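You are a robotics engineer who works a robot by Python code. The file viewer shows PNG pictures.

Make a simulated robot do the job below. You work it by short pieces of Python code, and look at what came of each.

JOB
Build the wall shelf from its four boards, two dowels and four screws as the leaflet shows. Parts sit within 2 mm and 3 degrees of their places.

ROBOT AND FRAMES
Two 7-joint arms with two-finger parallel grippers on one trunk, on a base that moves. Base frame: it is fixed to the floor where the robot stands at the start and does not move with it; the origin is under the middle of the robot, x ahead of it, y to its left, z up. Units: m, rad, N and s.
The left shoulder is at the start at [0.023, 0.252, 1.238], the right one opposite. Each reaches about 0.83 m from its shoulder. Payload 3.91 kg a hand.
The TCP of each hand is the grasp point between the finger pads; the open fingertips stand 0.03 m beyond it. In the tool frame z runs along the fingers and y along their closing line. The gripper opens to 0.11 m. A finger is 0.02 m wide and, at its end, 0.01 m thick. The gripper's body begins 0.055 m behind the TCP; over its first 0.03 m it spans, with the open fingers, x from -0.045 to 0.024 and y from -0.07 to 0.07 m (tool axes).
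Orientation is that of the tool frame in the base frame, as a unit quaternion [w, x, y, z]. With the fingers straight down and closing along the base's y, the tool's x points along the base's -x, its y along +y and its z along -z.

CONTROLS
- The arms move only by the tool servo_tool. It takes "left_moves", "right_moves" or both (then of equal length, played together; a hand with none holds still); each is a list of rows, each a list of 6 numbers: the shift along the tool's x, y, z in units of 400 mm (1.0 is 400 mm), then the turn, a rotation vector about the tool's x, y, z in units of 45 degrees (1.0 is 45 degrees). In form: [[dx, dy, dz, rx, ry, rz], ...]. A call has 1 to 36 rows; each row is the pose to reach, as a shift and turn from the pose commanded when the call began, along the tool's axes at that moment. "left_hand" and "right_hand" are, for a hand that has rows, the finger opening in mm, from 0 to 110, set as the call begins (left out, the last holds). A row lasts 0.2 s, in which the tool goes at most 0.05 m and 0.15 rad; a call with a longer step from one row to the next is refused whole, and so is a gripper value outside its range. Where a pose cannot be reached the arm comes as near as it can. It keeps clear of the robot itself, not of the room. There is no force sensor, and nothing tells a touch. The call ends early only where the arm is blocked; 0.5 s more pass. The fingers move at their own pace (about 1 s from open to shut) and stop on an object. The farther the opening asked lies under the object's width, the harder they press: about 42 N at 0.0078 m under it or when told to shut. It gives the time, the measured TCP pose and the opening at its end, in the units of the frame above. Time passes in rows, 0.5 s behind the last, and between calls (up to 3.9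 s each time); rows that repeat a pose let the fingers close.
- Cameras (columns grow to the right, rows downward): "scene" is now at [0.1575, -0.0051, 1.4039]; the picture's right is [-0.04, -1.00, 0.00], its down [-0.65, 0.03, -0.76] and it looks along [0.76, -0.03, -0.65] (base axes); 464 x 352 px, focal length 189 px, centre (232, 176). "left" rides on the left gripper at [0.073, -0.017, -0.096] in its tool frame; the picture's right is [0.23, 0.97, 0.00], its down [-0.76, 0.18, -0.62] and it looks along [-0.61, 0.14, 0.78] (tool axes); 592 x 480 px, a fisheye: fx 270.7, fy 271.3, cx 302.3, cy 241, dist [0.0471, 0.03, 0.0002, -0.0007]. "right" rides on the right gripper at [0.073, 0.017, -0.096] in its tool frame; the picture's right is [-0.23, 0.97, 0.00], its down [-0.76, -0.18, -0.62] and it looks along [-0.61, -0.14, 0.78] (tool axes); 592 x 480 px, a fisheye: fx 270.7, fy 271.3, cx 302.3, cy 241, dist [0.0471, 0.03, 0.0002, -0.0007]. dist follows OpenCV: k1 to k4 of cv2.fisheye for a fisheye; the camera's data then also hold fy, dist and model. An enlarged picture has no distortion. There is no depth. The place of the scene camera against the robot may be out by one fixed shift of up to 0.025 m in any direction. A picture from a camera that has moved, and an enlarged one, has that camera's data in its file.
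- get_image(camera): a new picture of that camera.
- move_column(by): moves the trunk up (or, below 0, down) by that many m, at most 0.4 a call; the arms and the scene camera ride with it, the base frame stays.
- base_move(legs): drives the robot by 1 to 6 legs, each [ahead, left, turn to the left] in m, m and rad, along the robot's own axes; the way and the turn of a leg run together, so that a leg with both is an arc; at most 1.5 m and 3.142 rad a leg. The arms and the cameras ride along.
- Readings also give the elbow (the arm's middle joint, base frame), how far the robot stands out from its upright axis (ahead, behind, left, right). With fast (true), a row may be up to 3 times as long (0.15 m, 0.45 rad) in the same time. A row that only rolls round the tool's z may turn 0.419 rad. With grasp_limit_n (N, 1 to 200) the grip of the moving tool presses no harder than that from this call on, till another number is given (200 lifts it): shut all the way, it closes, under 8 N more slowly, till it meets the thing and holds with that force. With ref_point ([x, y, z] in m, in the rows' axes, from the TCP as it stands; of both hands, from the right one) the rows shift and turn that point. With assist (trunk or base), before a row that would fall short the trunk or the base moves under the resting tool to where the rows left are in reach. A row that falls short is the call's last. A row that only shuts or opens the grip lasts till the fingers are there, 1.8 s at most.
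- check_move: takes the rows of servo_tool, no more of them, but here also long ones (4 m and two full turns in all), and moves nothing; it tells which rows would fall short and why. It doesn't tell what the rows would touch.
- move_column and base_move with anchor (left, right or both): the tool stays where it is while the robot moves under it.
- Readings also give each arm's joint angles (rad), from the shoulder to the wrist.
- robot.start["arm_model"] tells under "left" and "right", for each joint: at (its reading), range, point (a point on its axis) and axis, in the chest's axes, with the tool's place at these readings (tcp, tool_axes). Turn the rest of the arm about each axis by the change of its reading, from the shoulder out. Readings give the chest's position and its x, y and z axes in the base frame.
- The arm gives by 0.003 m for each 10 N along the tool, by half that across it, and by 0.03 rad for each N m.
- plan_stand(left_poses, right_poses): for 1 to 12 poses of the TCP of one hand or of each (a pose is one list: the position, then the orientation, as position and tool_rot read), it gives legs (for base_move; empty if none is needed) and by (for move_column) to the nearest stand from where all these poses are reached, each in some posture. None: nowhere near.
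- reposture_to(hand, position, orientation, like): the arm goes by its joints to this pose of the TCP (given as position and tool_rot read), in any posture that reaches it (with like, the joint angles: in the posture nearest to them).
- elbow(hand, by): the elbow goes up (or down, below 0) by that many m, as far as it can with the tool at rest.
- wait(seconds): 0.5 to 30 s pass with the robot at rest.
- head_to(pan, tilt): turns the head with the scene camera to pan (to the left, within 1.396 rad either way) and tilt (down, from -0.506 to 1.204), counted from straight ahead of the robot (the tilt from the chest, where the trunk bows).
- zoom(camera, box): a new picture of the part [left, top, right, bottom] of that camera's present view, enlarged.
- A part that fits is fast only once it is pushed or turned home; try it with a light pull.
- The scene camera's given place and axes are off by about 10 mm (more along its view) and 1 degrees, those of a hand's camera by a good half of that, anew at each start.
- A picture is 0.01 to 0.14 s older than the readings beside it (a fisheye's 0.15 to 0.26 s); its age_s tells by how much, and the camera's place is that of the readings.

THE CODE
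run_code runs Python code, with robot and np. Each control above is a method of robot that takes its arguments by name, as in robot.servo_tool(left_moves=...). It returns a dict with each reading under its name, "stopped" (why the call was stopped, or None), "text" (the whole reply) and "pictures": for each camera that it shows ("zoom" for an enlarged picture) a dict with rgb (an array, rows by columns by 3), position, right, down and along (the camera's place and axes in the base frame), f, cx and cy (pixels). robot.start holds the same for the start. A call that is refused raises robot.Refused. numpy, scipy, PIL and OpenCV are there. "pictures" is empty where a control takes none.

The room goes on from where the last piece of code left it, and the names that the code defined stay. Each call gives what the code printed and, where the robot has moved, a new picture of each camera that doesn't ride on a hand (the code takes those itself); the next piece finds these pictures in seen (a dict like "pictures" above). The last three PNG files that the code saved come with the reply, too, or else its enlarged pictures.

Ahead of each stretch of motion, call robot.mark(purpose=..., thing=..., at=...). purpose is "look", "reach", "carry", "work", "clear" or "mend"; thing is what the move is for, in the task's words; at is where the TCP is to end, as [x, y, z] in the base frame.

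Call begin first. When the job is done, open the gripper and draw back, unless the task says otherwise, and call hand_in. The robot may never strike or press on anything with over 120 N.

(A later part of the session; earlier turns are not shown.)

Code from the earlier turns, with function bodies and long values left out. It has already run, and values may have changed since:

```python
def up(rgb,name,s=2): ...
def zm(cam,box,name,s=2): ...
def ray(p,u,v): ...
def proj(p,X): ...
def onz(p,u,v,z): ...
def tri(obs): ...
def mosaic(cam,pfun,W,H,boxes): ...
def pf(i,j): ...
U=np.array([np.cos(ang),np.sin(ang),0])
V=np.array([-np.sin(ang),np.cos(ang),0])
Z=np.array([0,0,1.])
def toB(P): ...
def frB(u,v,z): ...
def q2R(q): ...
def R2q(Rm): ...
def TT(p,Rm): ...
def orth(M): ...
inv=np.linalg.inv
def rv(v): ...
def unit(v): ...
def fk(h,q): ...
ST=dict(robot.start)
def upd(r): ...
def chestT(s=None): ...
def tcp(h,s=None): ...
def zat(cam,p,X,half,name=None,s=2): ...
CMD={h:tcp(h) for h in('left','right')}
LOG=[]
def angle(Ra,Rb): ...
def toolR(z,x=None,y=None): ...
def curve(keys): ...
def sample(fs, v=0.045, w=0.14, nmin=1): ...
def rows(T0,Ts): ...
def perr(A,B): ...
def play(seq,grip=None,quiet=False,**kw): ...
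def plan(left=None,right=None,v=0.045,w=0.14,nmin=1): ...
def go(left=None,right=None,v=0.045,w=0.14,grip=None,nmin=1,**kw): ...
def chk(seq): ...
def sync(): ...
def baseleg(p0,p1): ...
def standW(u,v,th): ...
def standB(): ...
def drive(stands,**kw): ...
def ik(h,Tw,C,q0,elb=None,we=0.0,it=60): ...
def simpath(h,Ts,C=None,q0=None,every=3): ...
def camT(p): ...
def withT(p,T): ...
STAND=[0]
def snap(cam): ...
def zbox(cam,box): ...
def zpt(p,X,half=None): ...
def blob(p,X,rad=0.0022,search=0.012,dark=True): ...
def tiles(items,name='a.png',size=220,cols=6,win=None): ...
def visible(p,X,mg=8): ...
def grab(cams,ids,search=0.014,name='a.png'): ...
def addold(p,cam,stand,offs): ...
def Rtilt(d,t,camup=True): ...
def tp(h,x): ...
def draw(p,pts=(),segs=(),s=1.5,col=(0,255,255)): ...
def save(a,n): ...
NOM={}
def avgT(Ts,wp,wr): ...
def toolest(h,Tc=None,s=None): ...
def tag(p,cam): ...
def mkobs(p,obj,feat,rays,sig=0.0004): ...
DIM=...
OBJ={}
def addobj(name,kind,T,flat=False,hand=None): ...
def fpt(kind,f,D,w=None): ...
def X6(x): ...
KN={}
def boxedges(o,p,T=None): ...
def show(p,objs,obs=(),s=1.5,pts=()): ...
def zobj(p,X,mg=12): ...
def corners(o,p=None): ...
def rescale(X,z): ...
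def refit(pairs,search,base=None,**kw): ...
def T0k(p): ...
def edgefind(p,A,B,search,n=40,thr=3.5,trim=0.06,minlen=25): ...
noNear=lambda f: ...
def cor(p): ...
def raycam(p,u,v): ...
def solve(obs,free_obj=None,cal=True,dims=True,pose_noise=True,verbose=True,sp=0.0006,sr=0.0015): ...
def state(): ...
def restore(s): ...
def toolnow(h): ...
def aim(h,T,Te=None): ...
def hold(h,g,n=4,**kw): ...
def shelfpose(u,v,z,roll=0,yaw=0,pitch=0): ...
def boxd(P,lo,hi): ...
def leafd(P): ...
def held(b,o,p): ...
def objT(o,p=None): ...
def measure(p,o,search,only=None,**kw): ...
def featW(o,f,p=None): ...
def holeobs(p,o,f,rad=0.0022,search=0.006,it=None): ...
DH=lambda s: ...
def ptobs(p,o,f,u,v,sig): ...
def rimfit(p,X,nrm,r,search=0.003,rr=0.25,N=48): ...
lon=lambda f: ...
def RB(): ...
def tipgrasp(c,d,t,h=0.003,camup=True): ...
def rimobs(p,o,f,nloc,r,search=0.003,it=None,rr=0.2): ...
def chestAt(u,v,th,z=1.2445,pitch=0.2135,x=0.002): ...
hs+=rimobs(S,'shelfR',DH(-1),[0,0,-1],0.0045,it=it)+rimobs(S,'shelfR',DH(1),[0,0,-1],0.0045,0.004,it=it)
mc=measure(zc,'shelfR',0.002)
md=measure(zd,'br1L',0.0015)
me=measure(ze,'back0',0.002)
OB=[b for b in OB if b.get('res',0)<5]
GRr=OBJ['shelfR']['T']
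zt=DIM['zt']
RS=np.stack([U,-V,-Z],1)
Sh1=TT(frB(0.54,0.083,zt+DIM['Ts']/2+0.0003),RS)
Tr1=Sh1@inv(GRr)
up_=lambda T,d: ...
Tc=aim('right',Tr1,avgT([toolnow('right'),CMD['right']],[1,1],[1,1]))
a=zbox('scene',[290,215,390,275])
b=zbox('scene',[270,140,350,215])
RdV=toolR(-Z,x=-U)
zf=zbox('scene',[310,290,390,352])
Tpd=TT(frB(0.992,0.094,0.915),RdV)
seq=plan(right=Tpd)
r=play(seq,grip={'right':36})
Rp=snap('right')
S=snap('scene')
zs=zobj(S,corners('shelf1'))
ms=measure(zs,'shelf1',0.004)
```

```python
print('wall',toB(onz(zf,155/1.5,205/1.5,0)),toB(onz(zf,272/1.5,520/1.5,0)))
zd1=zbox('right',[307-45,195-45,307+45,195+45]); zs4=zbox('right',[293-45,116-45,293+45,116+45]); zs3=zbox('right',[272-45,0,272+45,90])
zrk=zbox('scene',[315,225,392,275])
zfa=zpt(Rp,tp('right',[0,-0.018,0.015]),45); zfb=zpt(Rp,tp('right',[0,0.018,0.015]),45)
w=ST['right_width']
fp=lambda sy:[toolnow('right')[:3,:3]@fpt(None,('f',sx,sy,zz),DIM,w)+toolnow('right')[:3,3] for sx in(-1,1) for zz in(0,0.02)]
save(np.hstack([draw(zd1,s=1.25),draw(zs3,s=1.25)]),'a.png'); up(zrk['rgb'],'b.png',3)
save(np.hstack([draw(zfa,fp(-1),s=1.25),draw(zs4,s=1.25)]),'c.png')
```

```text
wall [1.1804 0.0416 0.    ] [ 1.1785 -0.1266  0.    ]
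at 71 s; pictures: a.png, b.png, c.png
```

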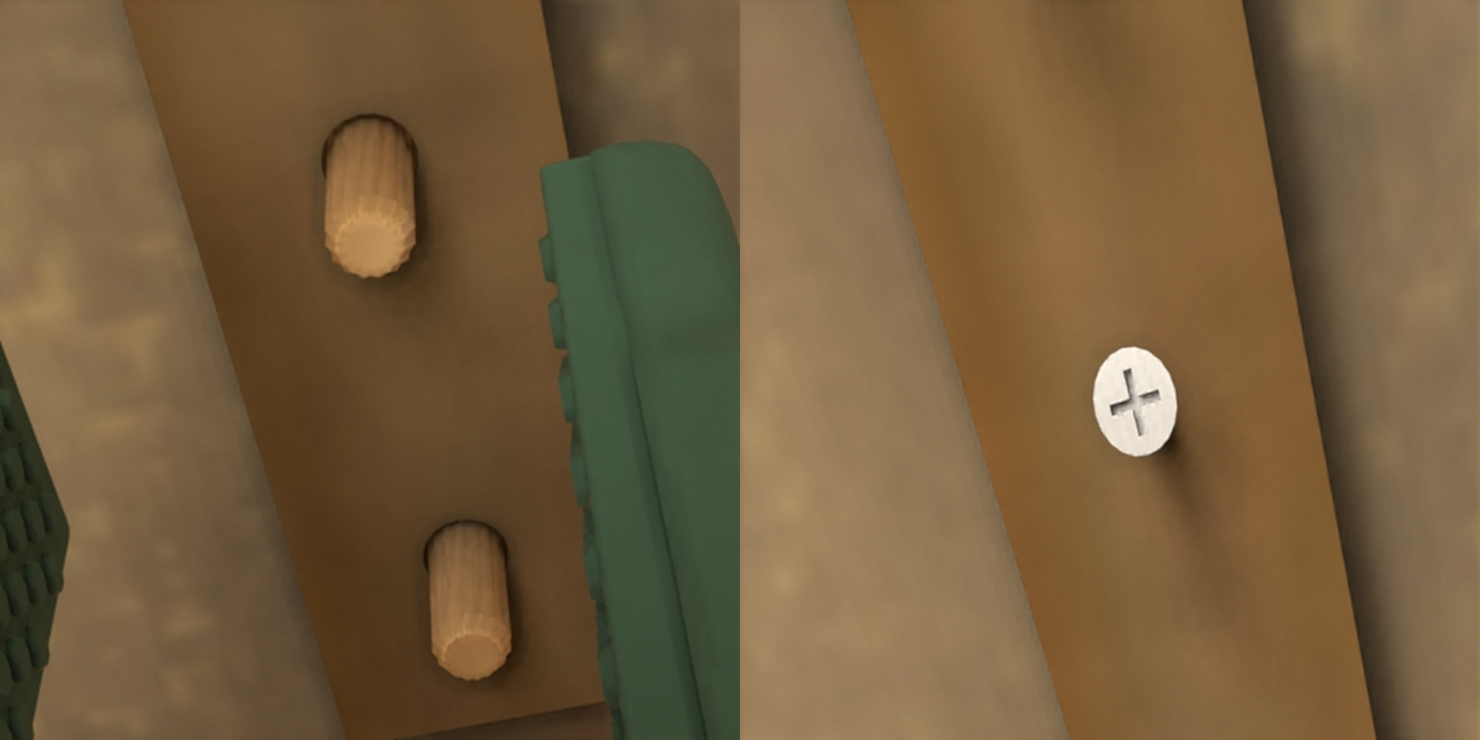

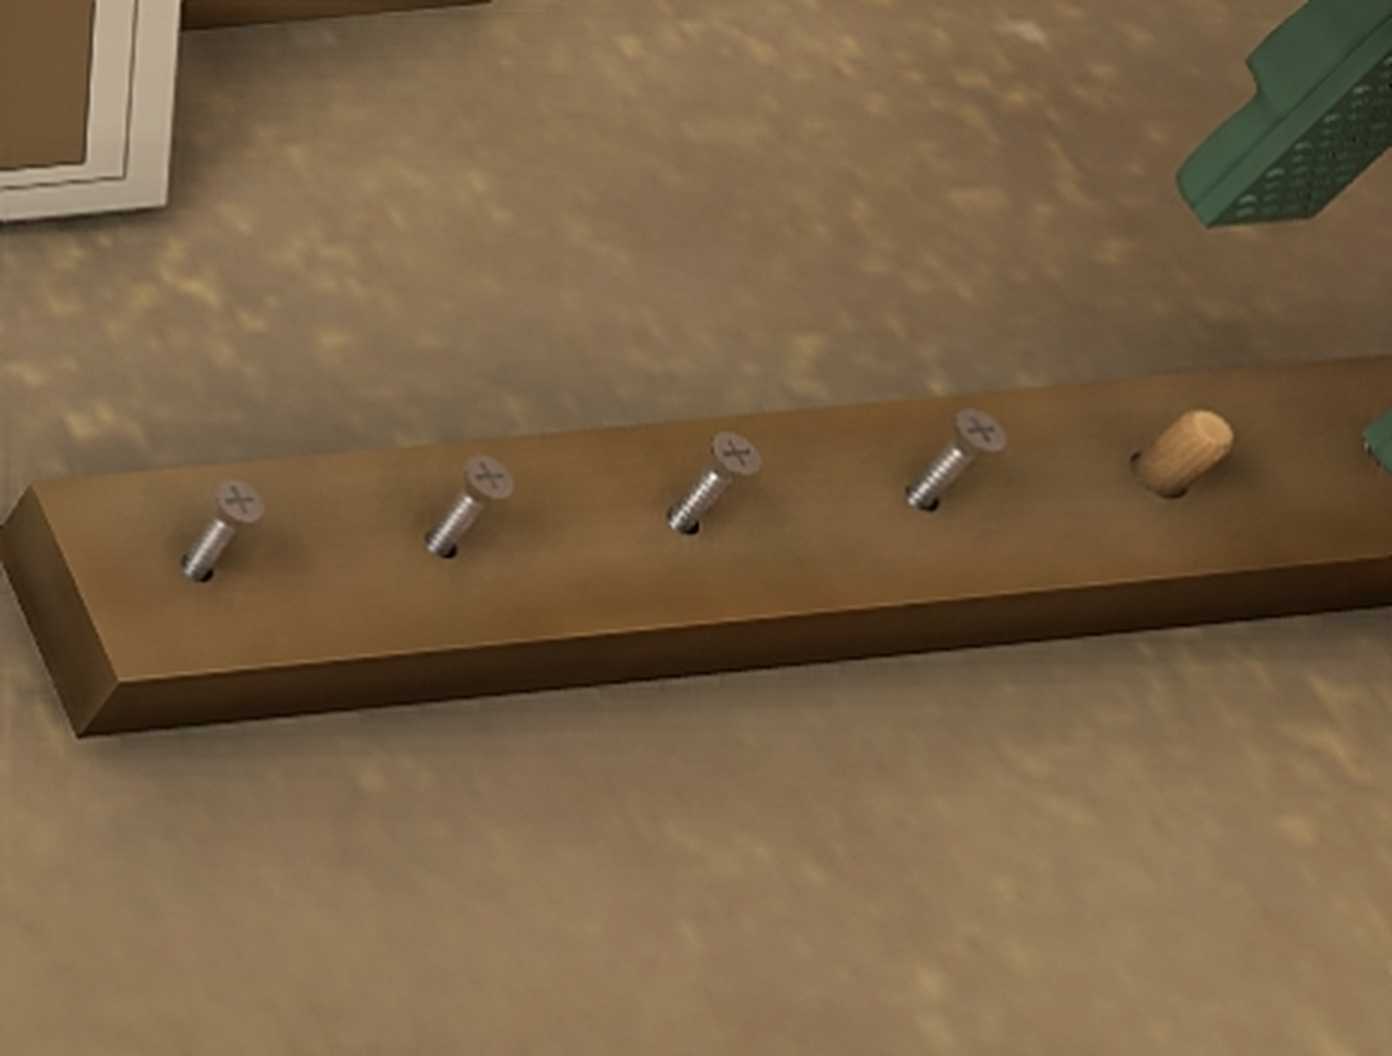

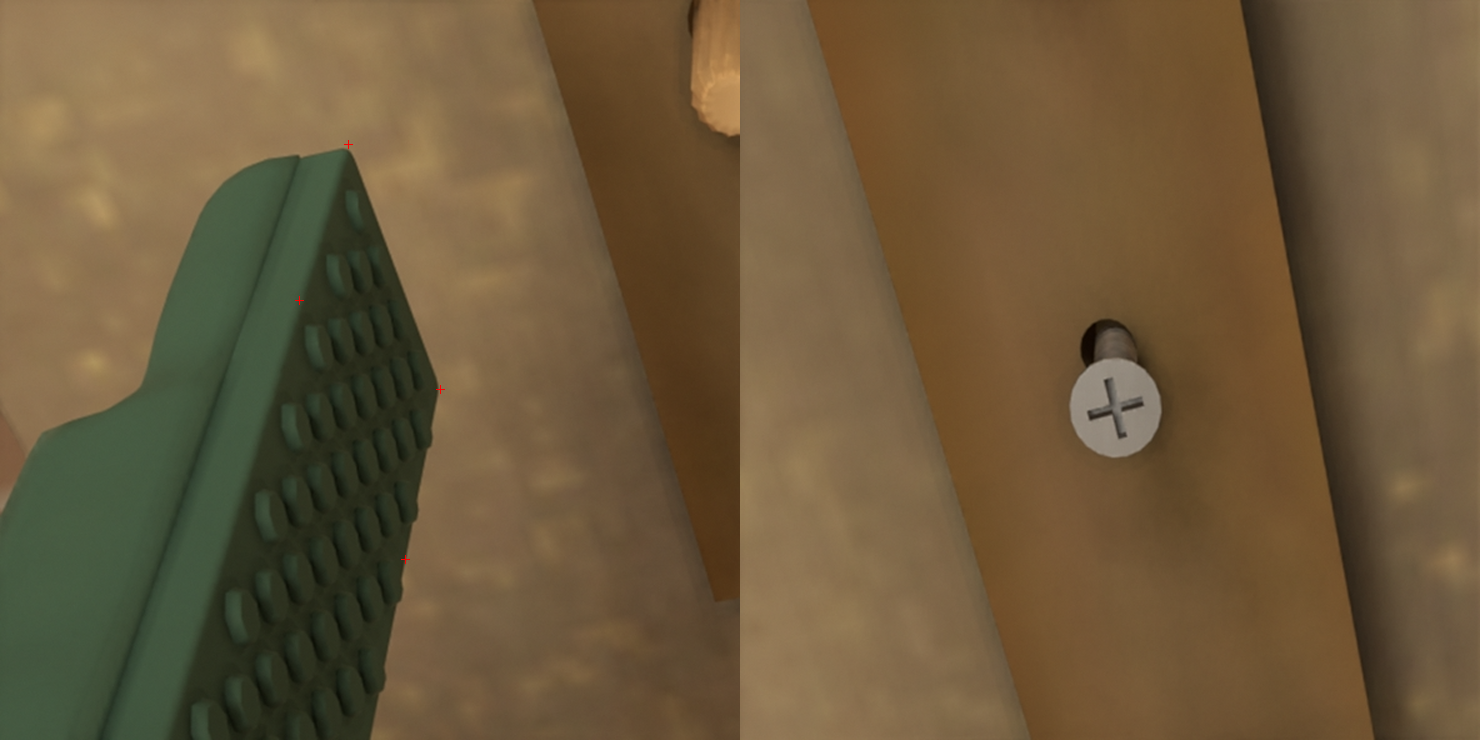

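```python
def addpt(name,X): addobj(name,None,TT(X,np.eye(3)))
def pob(p,name,u,v,sig=None): return ptobs(p,name,('o',),u,v,sig or 1.0/p['f'])
pts={'d1':[(zd1,370/1.25,243/1.25),(zrk,1213/3,431/3)],'s4':[(zs4,376/1.25,408/1.25),(zrk,981/3,431/3)],'s3':[(zs3,395/1.25,402/1.25),(zrk,737/3,454/3)],'s4b':[(zs4,367/1.25,348/1.25),(zrk,922/3,497/3)]}
new=[]
for k,l in pts.items():
    X,e=tri([(cor(p),u,v) for p,u,v in l]); print(k,toB(X),e); addpt(k,X); new+=[pob(p,k,u,v) for p,u,v in l]
it=[]; new+=rimobs(S,'shelf1',DH(-1),[0,0,-1],0.0045,it=it)+rimobs(S,'shelf1',DH(1),[0,0,-1],0.0045,it=it)
new+=[mkobs(zfa,'finger',(('f',1,-1,0),),raycam(zfa,349/1.25,147/1.25),0.001),mkobs(zfa,'finger',(('f',-1,-1,0),),raycam(zfa,438/1.25,385/1.25),0.001),mkobs(zd1,'finger',(('f',1,1,0),),raycam(zd1,540/1.25,165/1.25),0.001)]
OB+=new+ms; solve(OB)
for k in pts: print(k,toB(OBJ[k]['T'][:3,3]))
print('shelf1',toB(OBJ['shelf1']['T'][:3,3]),toB(featW('shelf1',DH(-1))),toB(featW('shelf1',DH(1))))
zr=OBJ['s4b']['T'][2,3]; print(toB(onz(cor(zd1),369/1.25,160/1.25,zr)),toB(onz(cor(zd1),472/1.25,655/1.25,OBJ['d1']['T'][2,3])),toB(onz(cor(zd1),467/1.25,555/1.25,zr)))
```

```text
d1 [1.0063 0.0953 0.8375] [0.0011, 0.0011]
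s4 [0.9611 0.0968 0.8419] [0.0011, 0.0011]
s3 [0.9151 0.0964 0.8421] [0.0009, 0.0009]
s4b [0.9603 0.0951 0.8204] [0.0011, 0.0011]
cost 168.1 n 250 obs 144
left [ 9.2  4.9  0.5  9.2  8.5 10. ] [0.4 0.5 0.7 2.  2.5 1.1] int [-20.5   2.5   3.8] [4.  3.8 3.1]
right [  5.7   5.3  -0.2  -6.8 -17.1  -7.1] [0.3 0.4 0.6 2.9 2.8 1.3] int [-5.6 -2.2  1.7] [3.1 2.9 3.3]
scene [ 7.5 -2.3  0.7 -6.6  0.6 -8.6] [3.8 6.3 5.9 3.2 2.  1.4] int [ 7.   1.7 -3.8] [3.5 1.6 3.2]
sh [-8.2 10.4  5.3]
zt=799.1(0.5) Lb=321.4(0.6) Wb=145.9(0.3) Tb=17.9(0.3) ha=119.4(0.2) hb=42.8(0.2) hc=55.2(0.1) hd=-16.6(0.1) Ls=321.1(0.6) Ws=99.8(0.2) Ts=16.9(0.2) Dk=89.9(0.2) Hk=80.0(0.2) Tk=17.2(0.2) fx=9.9(0.1) fy=0.9(0.1) fz=29.5(0.3) da=119.6(0.2) db=-5.2(0.1)
d1 [1.0074 0.0947 0.8372] sd [  1.5   1.2   3.4 300.  300.  300. ]
s4 [0.9616 0.0962 0.8424] sd [  0.9   0.8   3.  300.  300.  300. ]
s3 [0.9155 0.0959 0.843 ] sd [  0.7   0.7   2.5 300.  300.  300. ]
s4b [0.9608 0.0944 0.821 ] sd [  0.9   0.8   3.1 300.  300.  300. ]
bad [(('right', 34.1), 'shelfL', (('c', -1, -1, -1), ('c', 1, -1, -1)), 4.8)]
d1 [1.0074 0.0947 0.8372]
s4 [0.9616 0.0962 0.8424]
s3 [0.9155 0.0959 0.843 ]
s4b [0.9608 0.0944 0.821 ]
shelf1 [0.5427 0.082  0.8076] [0.4231 0.0876 0.816 ] [0.6623 0.0868 0.816 ]
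[1.0067 0.0947 0.821 ] [1.0539 0.0949 0.8372] [1.0526 0.0952 0.821 ]
at 71 s; pictures: 361_zoom.png, 362_zoom.png
```

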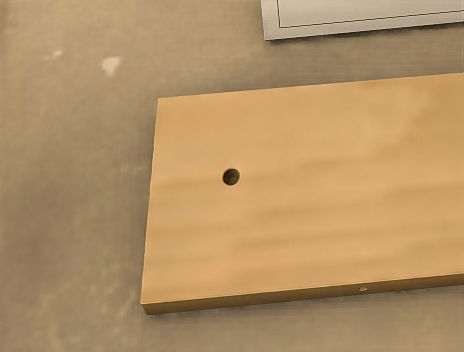

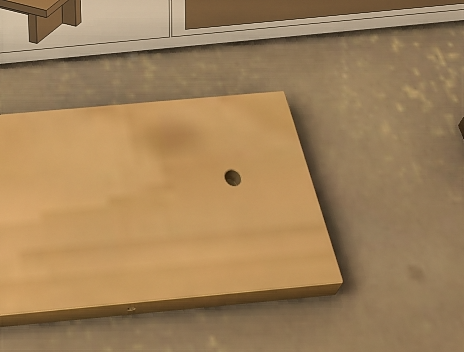

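```python
zr_=cor(zrk); Pb=onz(zr_,78/3,739/3,DIM['zt']); o,d=ray(zr_,120/3,680/3); t=((Pb-o)[:2]@d[:2])/(d[:2]@d[:2]); print('rack top',toB(o+t*d),toB(Pb))
Xd=OBJ['d1']['T'][:3,3]
Ta=TT(Xd+Z*(0.03+0.010),RdV)
r=go(right=aim('right',Ta),v=0.02,grip={'right':26})
Rp=snap('right'); zd2=zpt(Rp,Xd-Z*0.004,45)
save(draw(zd2,[Xd,Xd*[1,1,0]+Z*0.821],s=2),'a.png')
```

```text
rack top [0.8009 0.0752 0.8226] [0.8012 0.0747 0.7991]
right B [1.0072 0.0962 0.8766] err [ 0.4  0.1 -2.1 -0.7  2.8  0.4] w 0.0257 elb [ 1.055 -0.192  1.174] q [0.946, 1.333, -1.093, 1.616, -1.77, 1.241, -1.297]
at 72 s; pictures: scene, a.png
```

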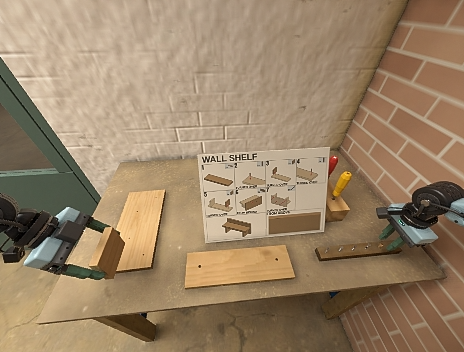

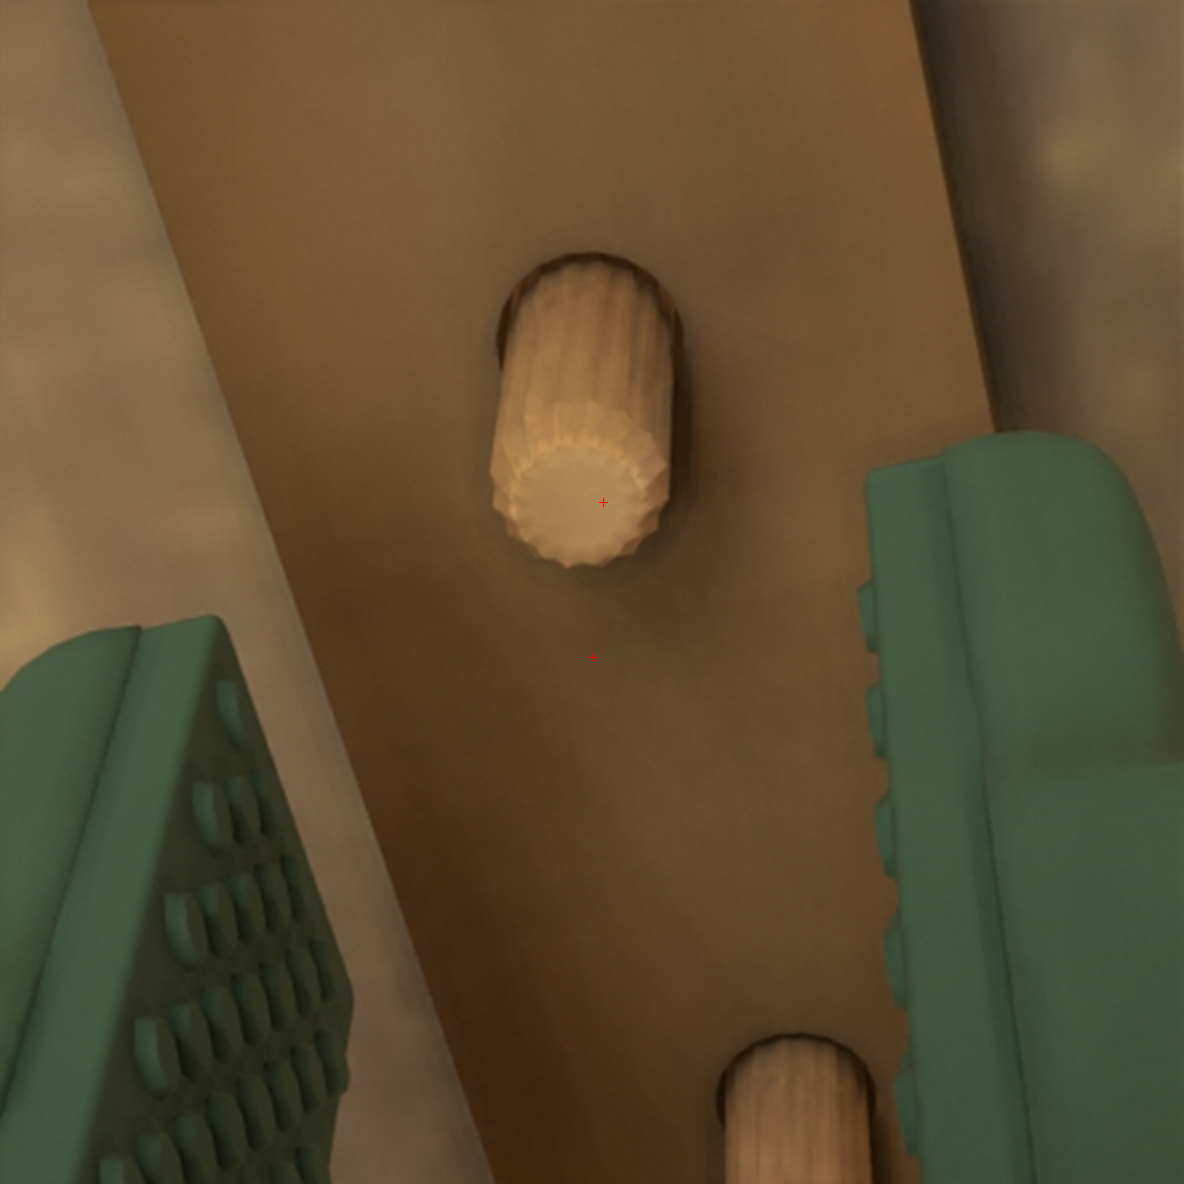

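```python
print(toB(onz(zd2,578/2,502/2,Xd[2])),toB(Xd),proj(zd2,Xd)*2, zd2['age_s'])
Rp=snap('right'); zd3=zpt(Rp,Xd-Z*0.004,45); print(perr(zd3['Traw'],zd2['Traw']),zd3['f'],zd3['cx'],zd3['cy'],zd2['f'],zd2['cx'],zd2['cy'])
save(draw(zd3,[Xd,Xd*[1,1,0]+Z*0.821],s=2),'a.png')
```

```text
[1.     0.096  0.8372] [1.0074 0.0947 0.8372] [592.0322 657.0631] 0.259
[0. 0. 0. 0. 0. 0.] 1688.8206872306394 332.05091451151264 675.9385293497685 1688.8206872306394 332.05091451151264 675.9385293497685
at 72 s; pictures: a.png
```

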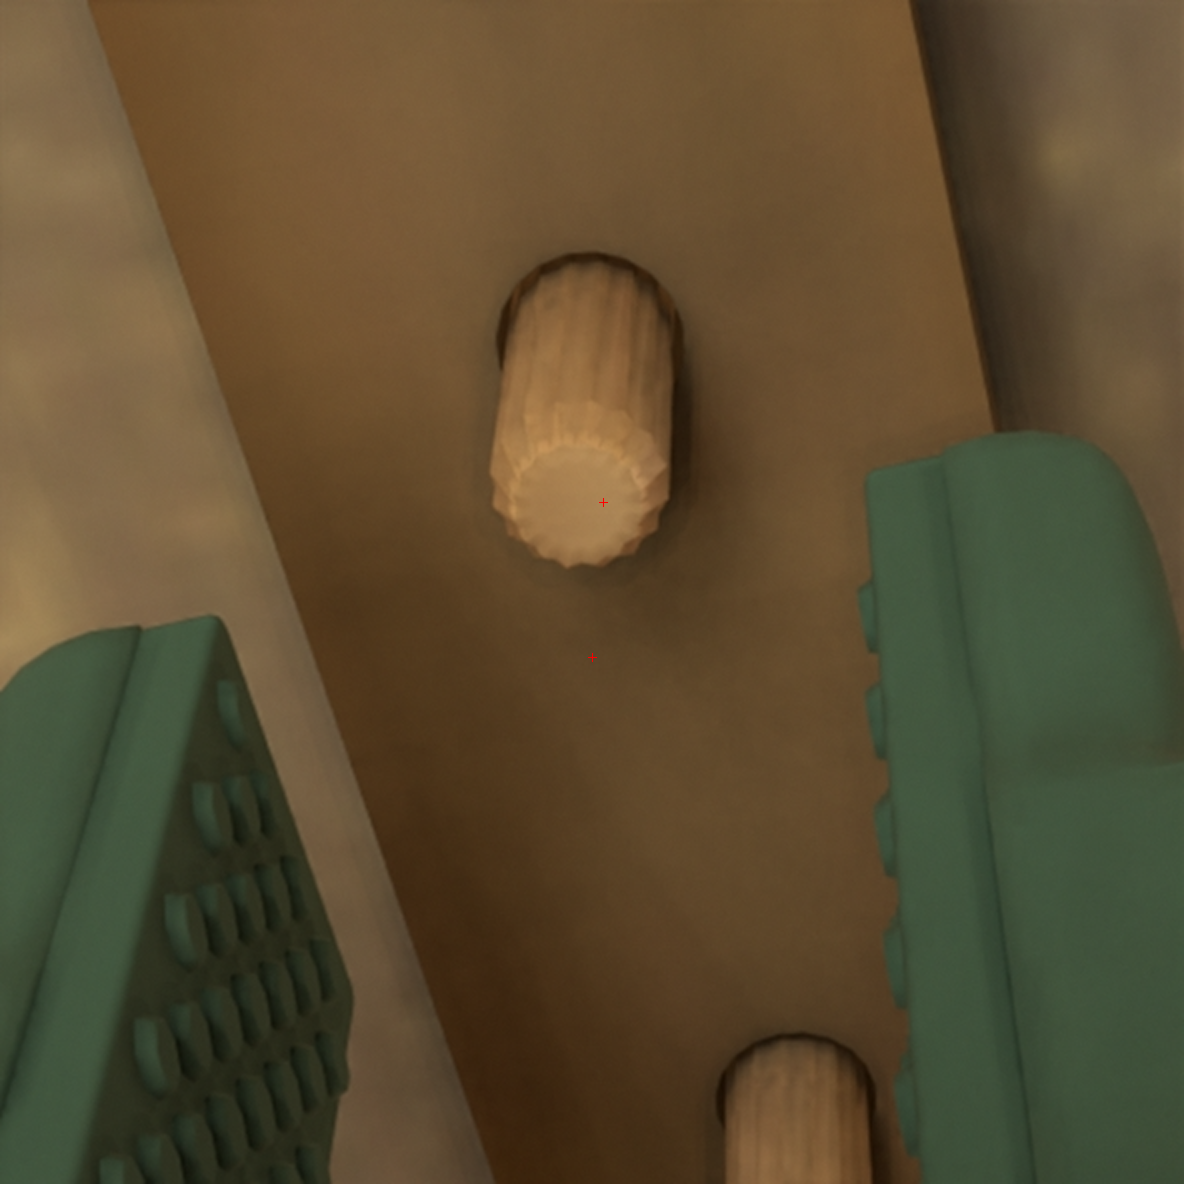

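```python
S2_=snap('scene'); zrk2=zbox('scene',[315+25,225,392+25,275])
Tn=toolnow('right'); w=ST['right_width']
fpts=lambda Tn,w:[Tn[:3,:3]@fpt(None,('f',sx,sy,0),DIM,w)+Tn[:3,3] for sx in(-1,1) for sy in(-1,1)]
save(draw(zrk2,[OBJ[k]['T'][:3,3] for k in('d1','s4','s3')]+fpts(Tn,w),s=3),'a.png')
save(np.hstack([draw(zd3,fpts(Tn,w)+[Xd],s=1.2),draw(cor(zd1),[Xd],s=1.2)]),'b.png')
for p,u,v in((cor(zd1),296,194.4),(zd3,289,251)):
    o,d=ray(p,u,v); print(toB(o),np.degrees(np.arctan2(d@U,-d@Z)),p['f'],p['cx'],p['cy'],toB(p['Traw'][:3,3]))
print(KN[zd1['key']], ST['chest position'], LOG[-2][0]['chest position'])
```

```text
[0.9247 0.1141 1.013 ] 25.19371684930014 1719.391217712842 267.8170022816389 594.9867318579458 [0.9204 0.1085 1.009 ]
[0.9392 0.1174 0.976 ] 23.65632052507602 1688.8206872306394 332.05091451151264 675.9385293497685 [0.9341 0.1119 0.9722]
[ 0.     -0.0001 -0.      0.0002  0.0001 -0.    ] [0.5791, -0.6359, 1.2451] [0.5791, -0.636, 1.2451]
at 72 s; pictures: a.png, b.png
```

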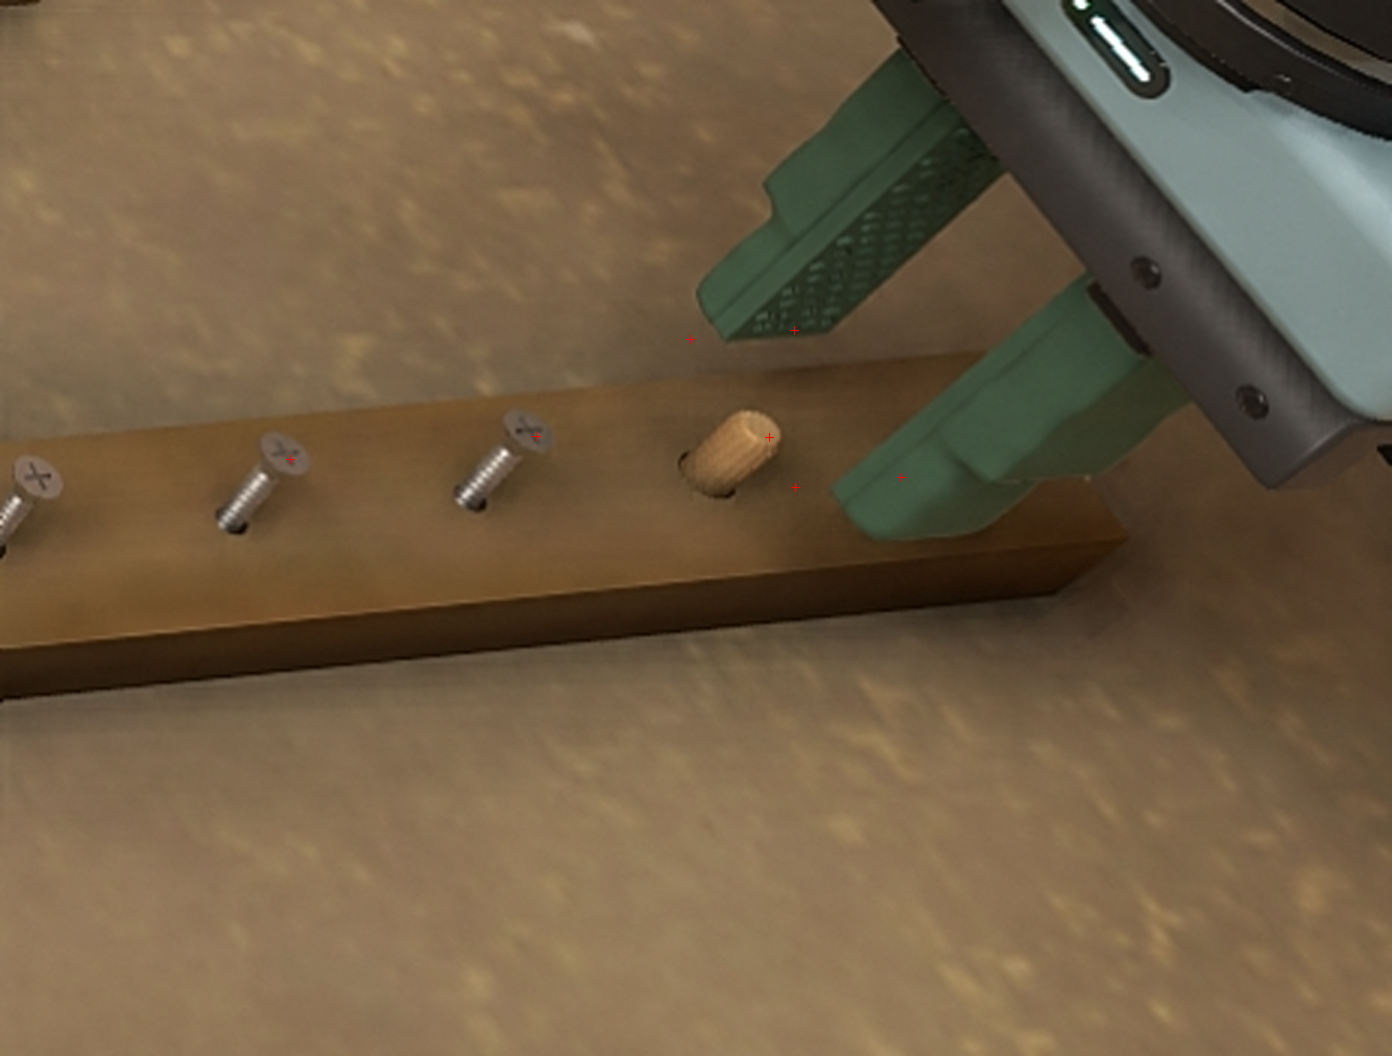

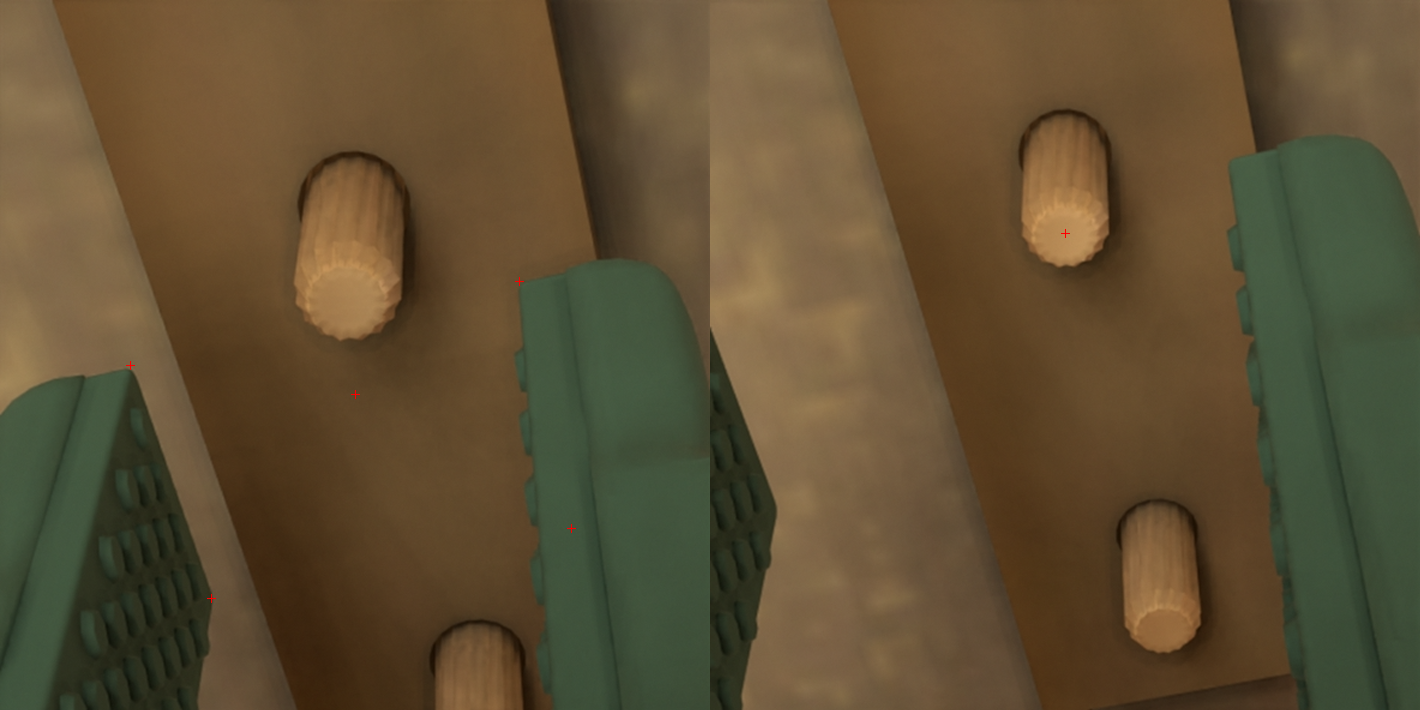

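```python
Tprev=T0k(zd1)@inv(NOM['right'])
pp=cor(zrk); print([ (proj(pp,X)*3).round(0) for X in fpts(Tprev,0.0357)], 'seen (1210,226),(1310,217)')
print([(proj(zrk2,X)*3).round(0) for X in fpts(Tn,w)],[ (proj(zrk2,OBJ[k]['T'][:3,3])*3).round(0) for k in('d1','s4','s3')])
print(perr(zrk2['Traw'],zrk['Traw']),KN[zrk['key']]*1000)
for l in LOG[-3:]: print(l[0]['clock'],l[0]['right_position'],l[0]['right_joint angles'],l[0]['chest position'],l[0]['robot x, y, heading'],l[0]['stands out'],toB(l[1]['right'][:3,3]))
print(toB((chestT()@fk('right',ST['right_joint angles'])[0])[:3,3]), toB((chestT(LOG[-2][0])@fk('right',LOG[-2][0]['right_joint angles'])[0])[:3,3]))
```

```text
[array([1430.,  417.]), array([1272.,  211.]), array([1318.,  427.]), array([1165.,  220.])] seen (1210,226),(1310,217)
[array([902., 478.]), array([794., 331.]), array([795., 487.]), array([691., 339.])] [array([769., 437.]), array([536., 437.]), array([290., 459.])]
[ 0.      0.1     0.     -0.0595 -0.043  -0.0186] [ 0.1885  0.273   0.1453 -0.8683  0.971  -0.0565]
67.0 [0.9164, -0.3783, 0.9221] [1.169, 0.578, -1.234, 1.941, -2.054, 1.719, -0.337] [0.6323, -0.6766, 1.2455] [0.6327, -0.677, 1.132] [0.462, 0.28, 0.592, 0.481] [0.68  0.085 0.92 ]
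71.1 [1.1995, -0.5027, 0.9141] [0.991, 1.377, -1.07, 1.716, -1.752, 1.314, -1.25] [0.5791, -0.636, 1.2451] [0.5805, -0.639, 1.132] [0.44, 0.28, 0.592, 0.638] [0.992 0.094 0.915]
72.0 [1.2145, -0.5065, 0.8766] [0.946, 1.333, -1.093, 1.616, -1.77, 1.241, -1.297] [0.5791, -0.6359, 1.2451] [0.5805, -0.639, 1.132] [0.443, 0.28, 0.592, 0.632] [1.0069 0.0959 0.8787]
[1.0056 0.0955 0.8767] [0.9924 0.0932 0.9136]
at 72 s; pictures: none, as the robot has not moved
```

```python
r=upd(robot.wait(seconds=0.5))
Rp=snap('right'); zd4=zpt(Rp,Xd-Z*0.004,45); print(perr(zd4['Traw'],zd3['Traw']),zd4['cx'],zd4['cy'],zd4['age_s'])
zrk3=zbox('scene',[315+25,225,392+25,275]); Tn=toolnow('right')
save(np.hstack([draw(zd3,fpts(Tn,w)+[Xd],s=1.2),draw(zd4,fpts(Tn,w)+[Xd],s=1.2)]),'b.png')
save(draw(zrk3,[OBJ[k]['T'][:3,3] for k in('d1','s4','s3')]+fpts(Tn,w),s=3),'a.png')
```

```text
[-0.1    -0.1     0.2     0.3225 -0.8969 -0.2924] 332.05091451151264 678.9385293497685 0.235
at 73 s; pictures: scene, b.png, a.png
```

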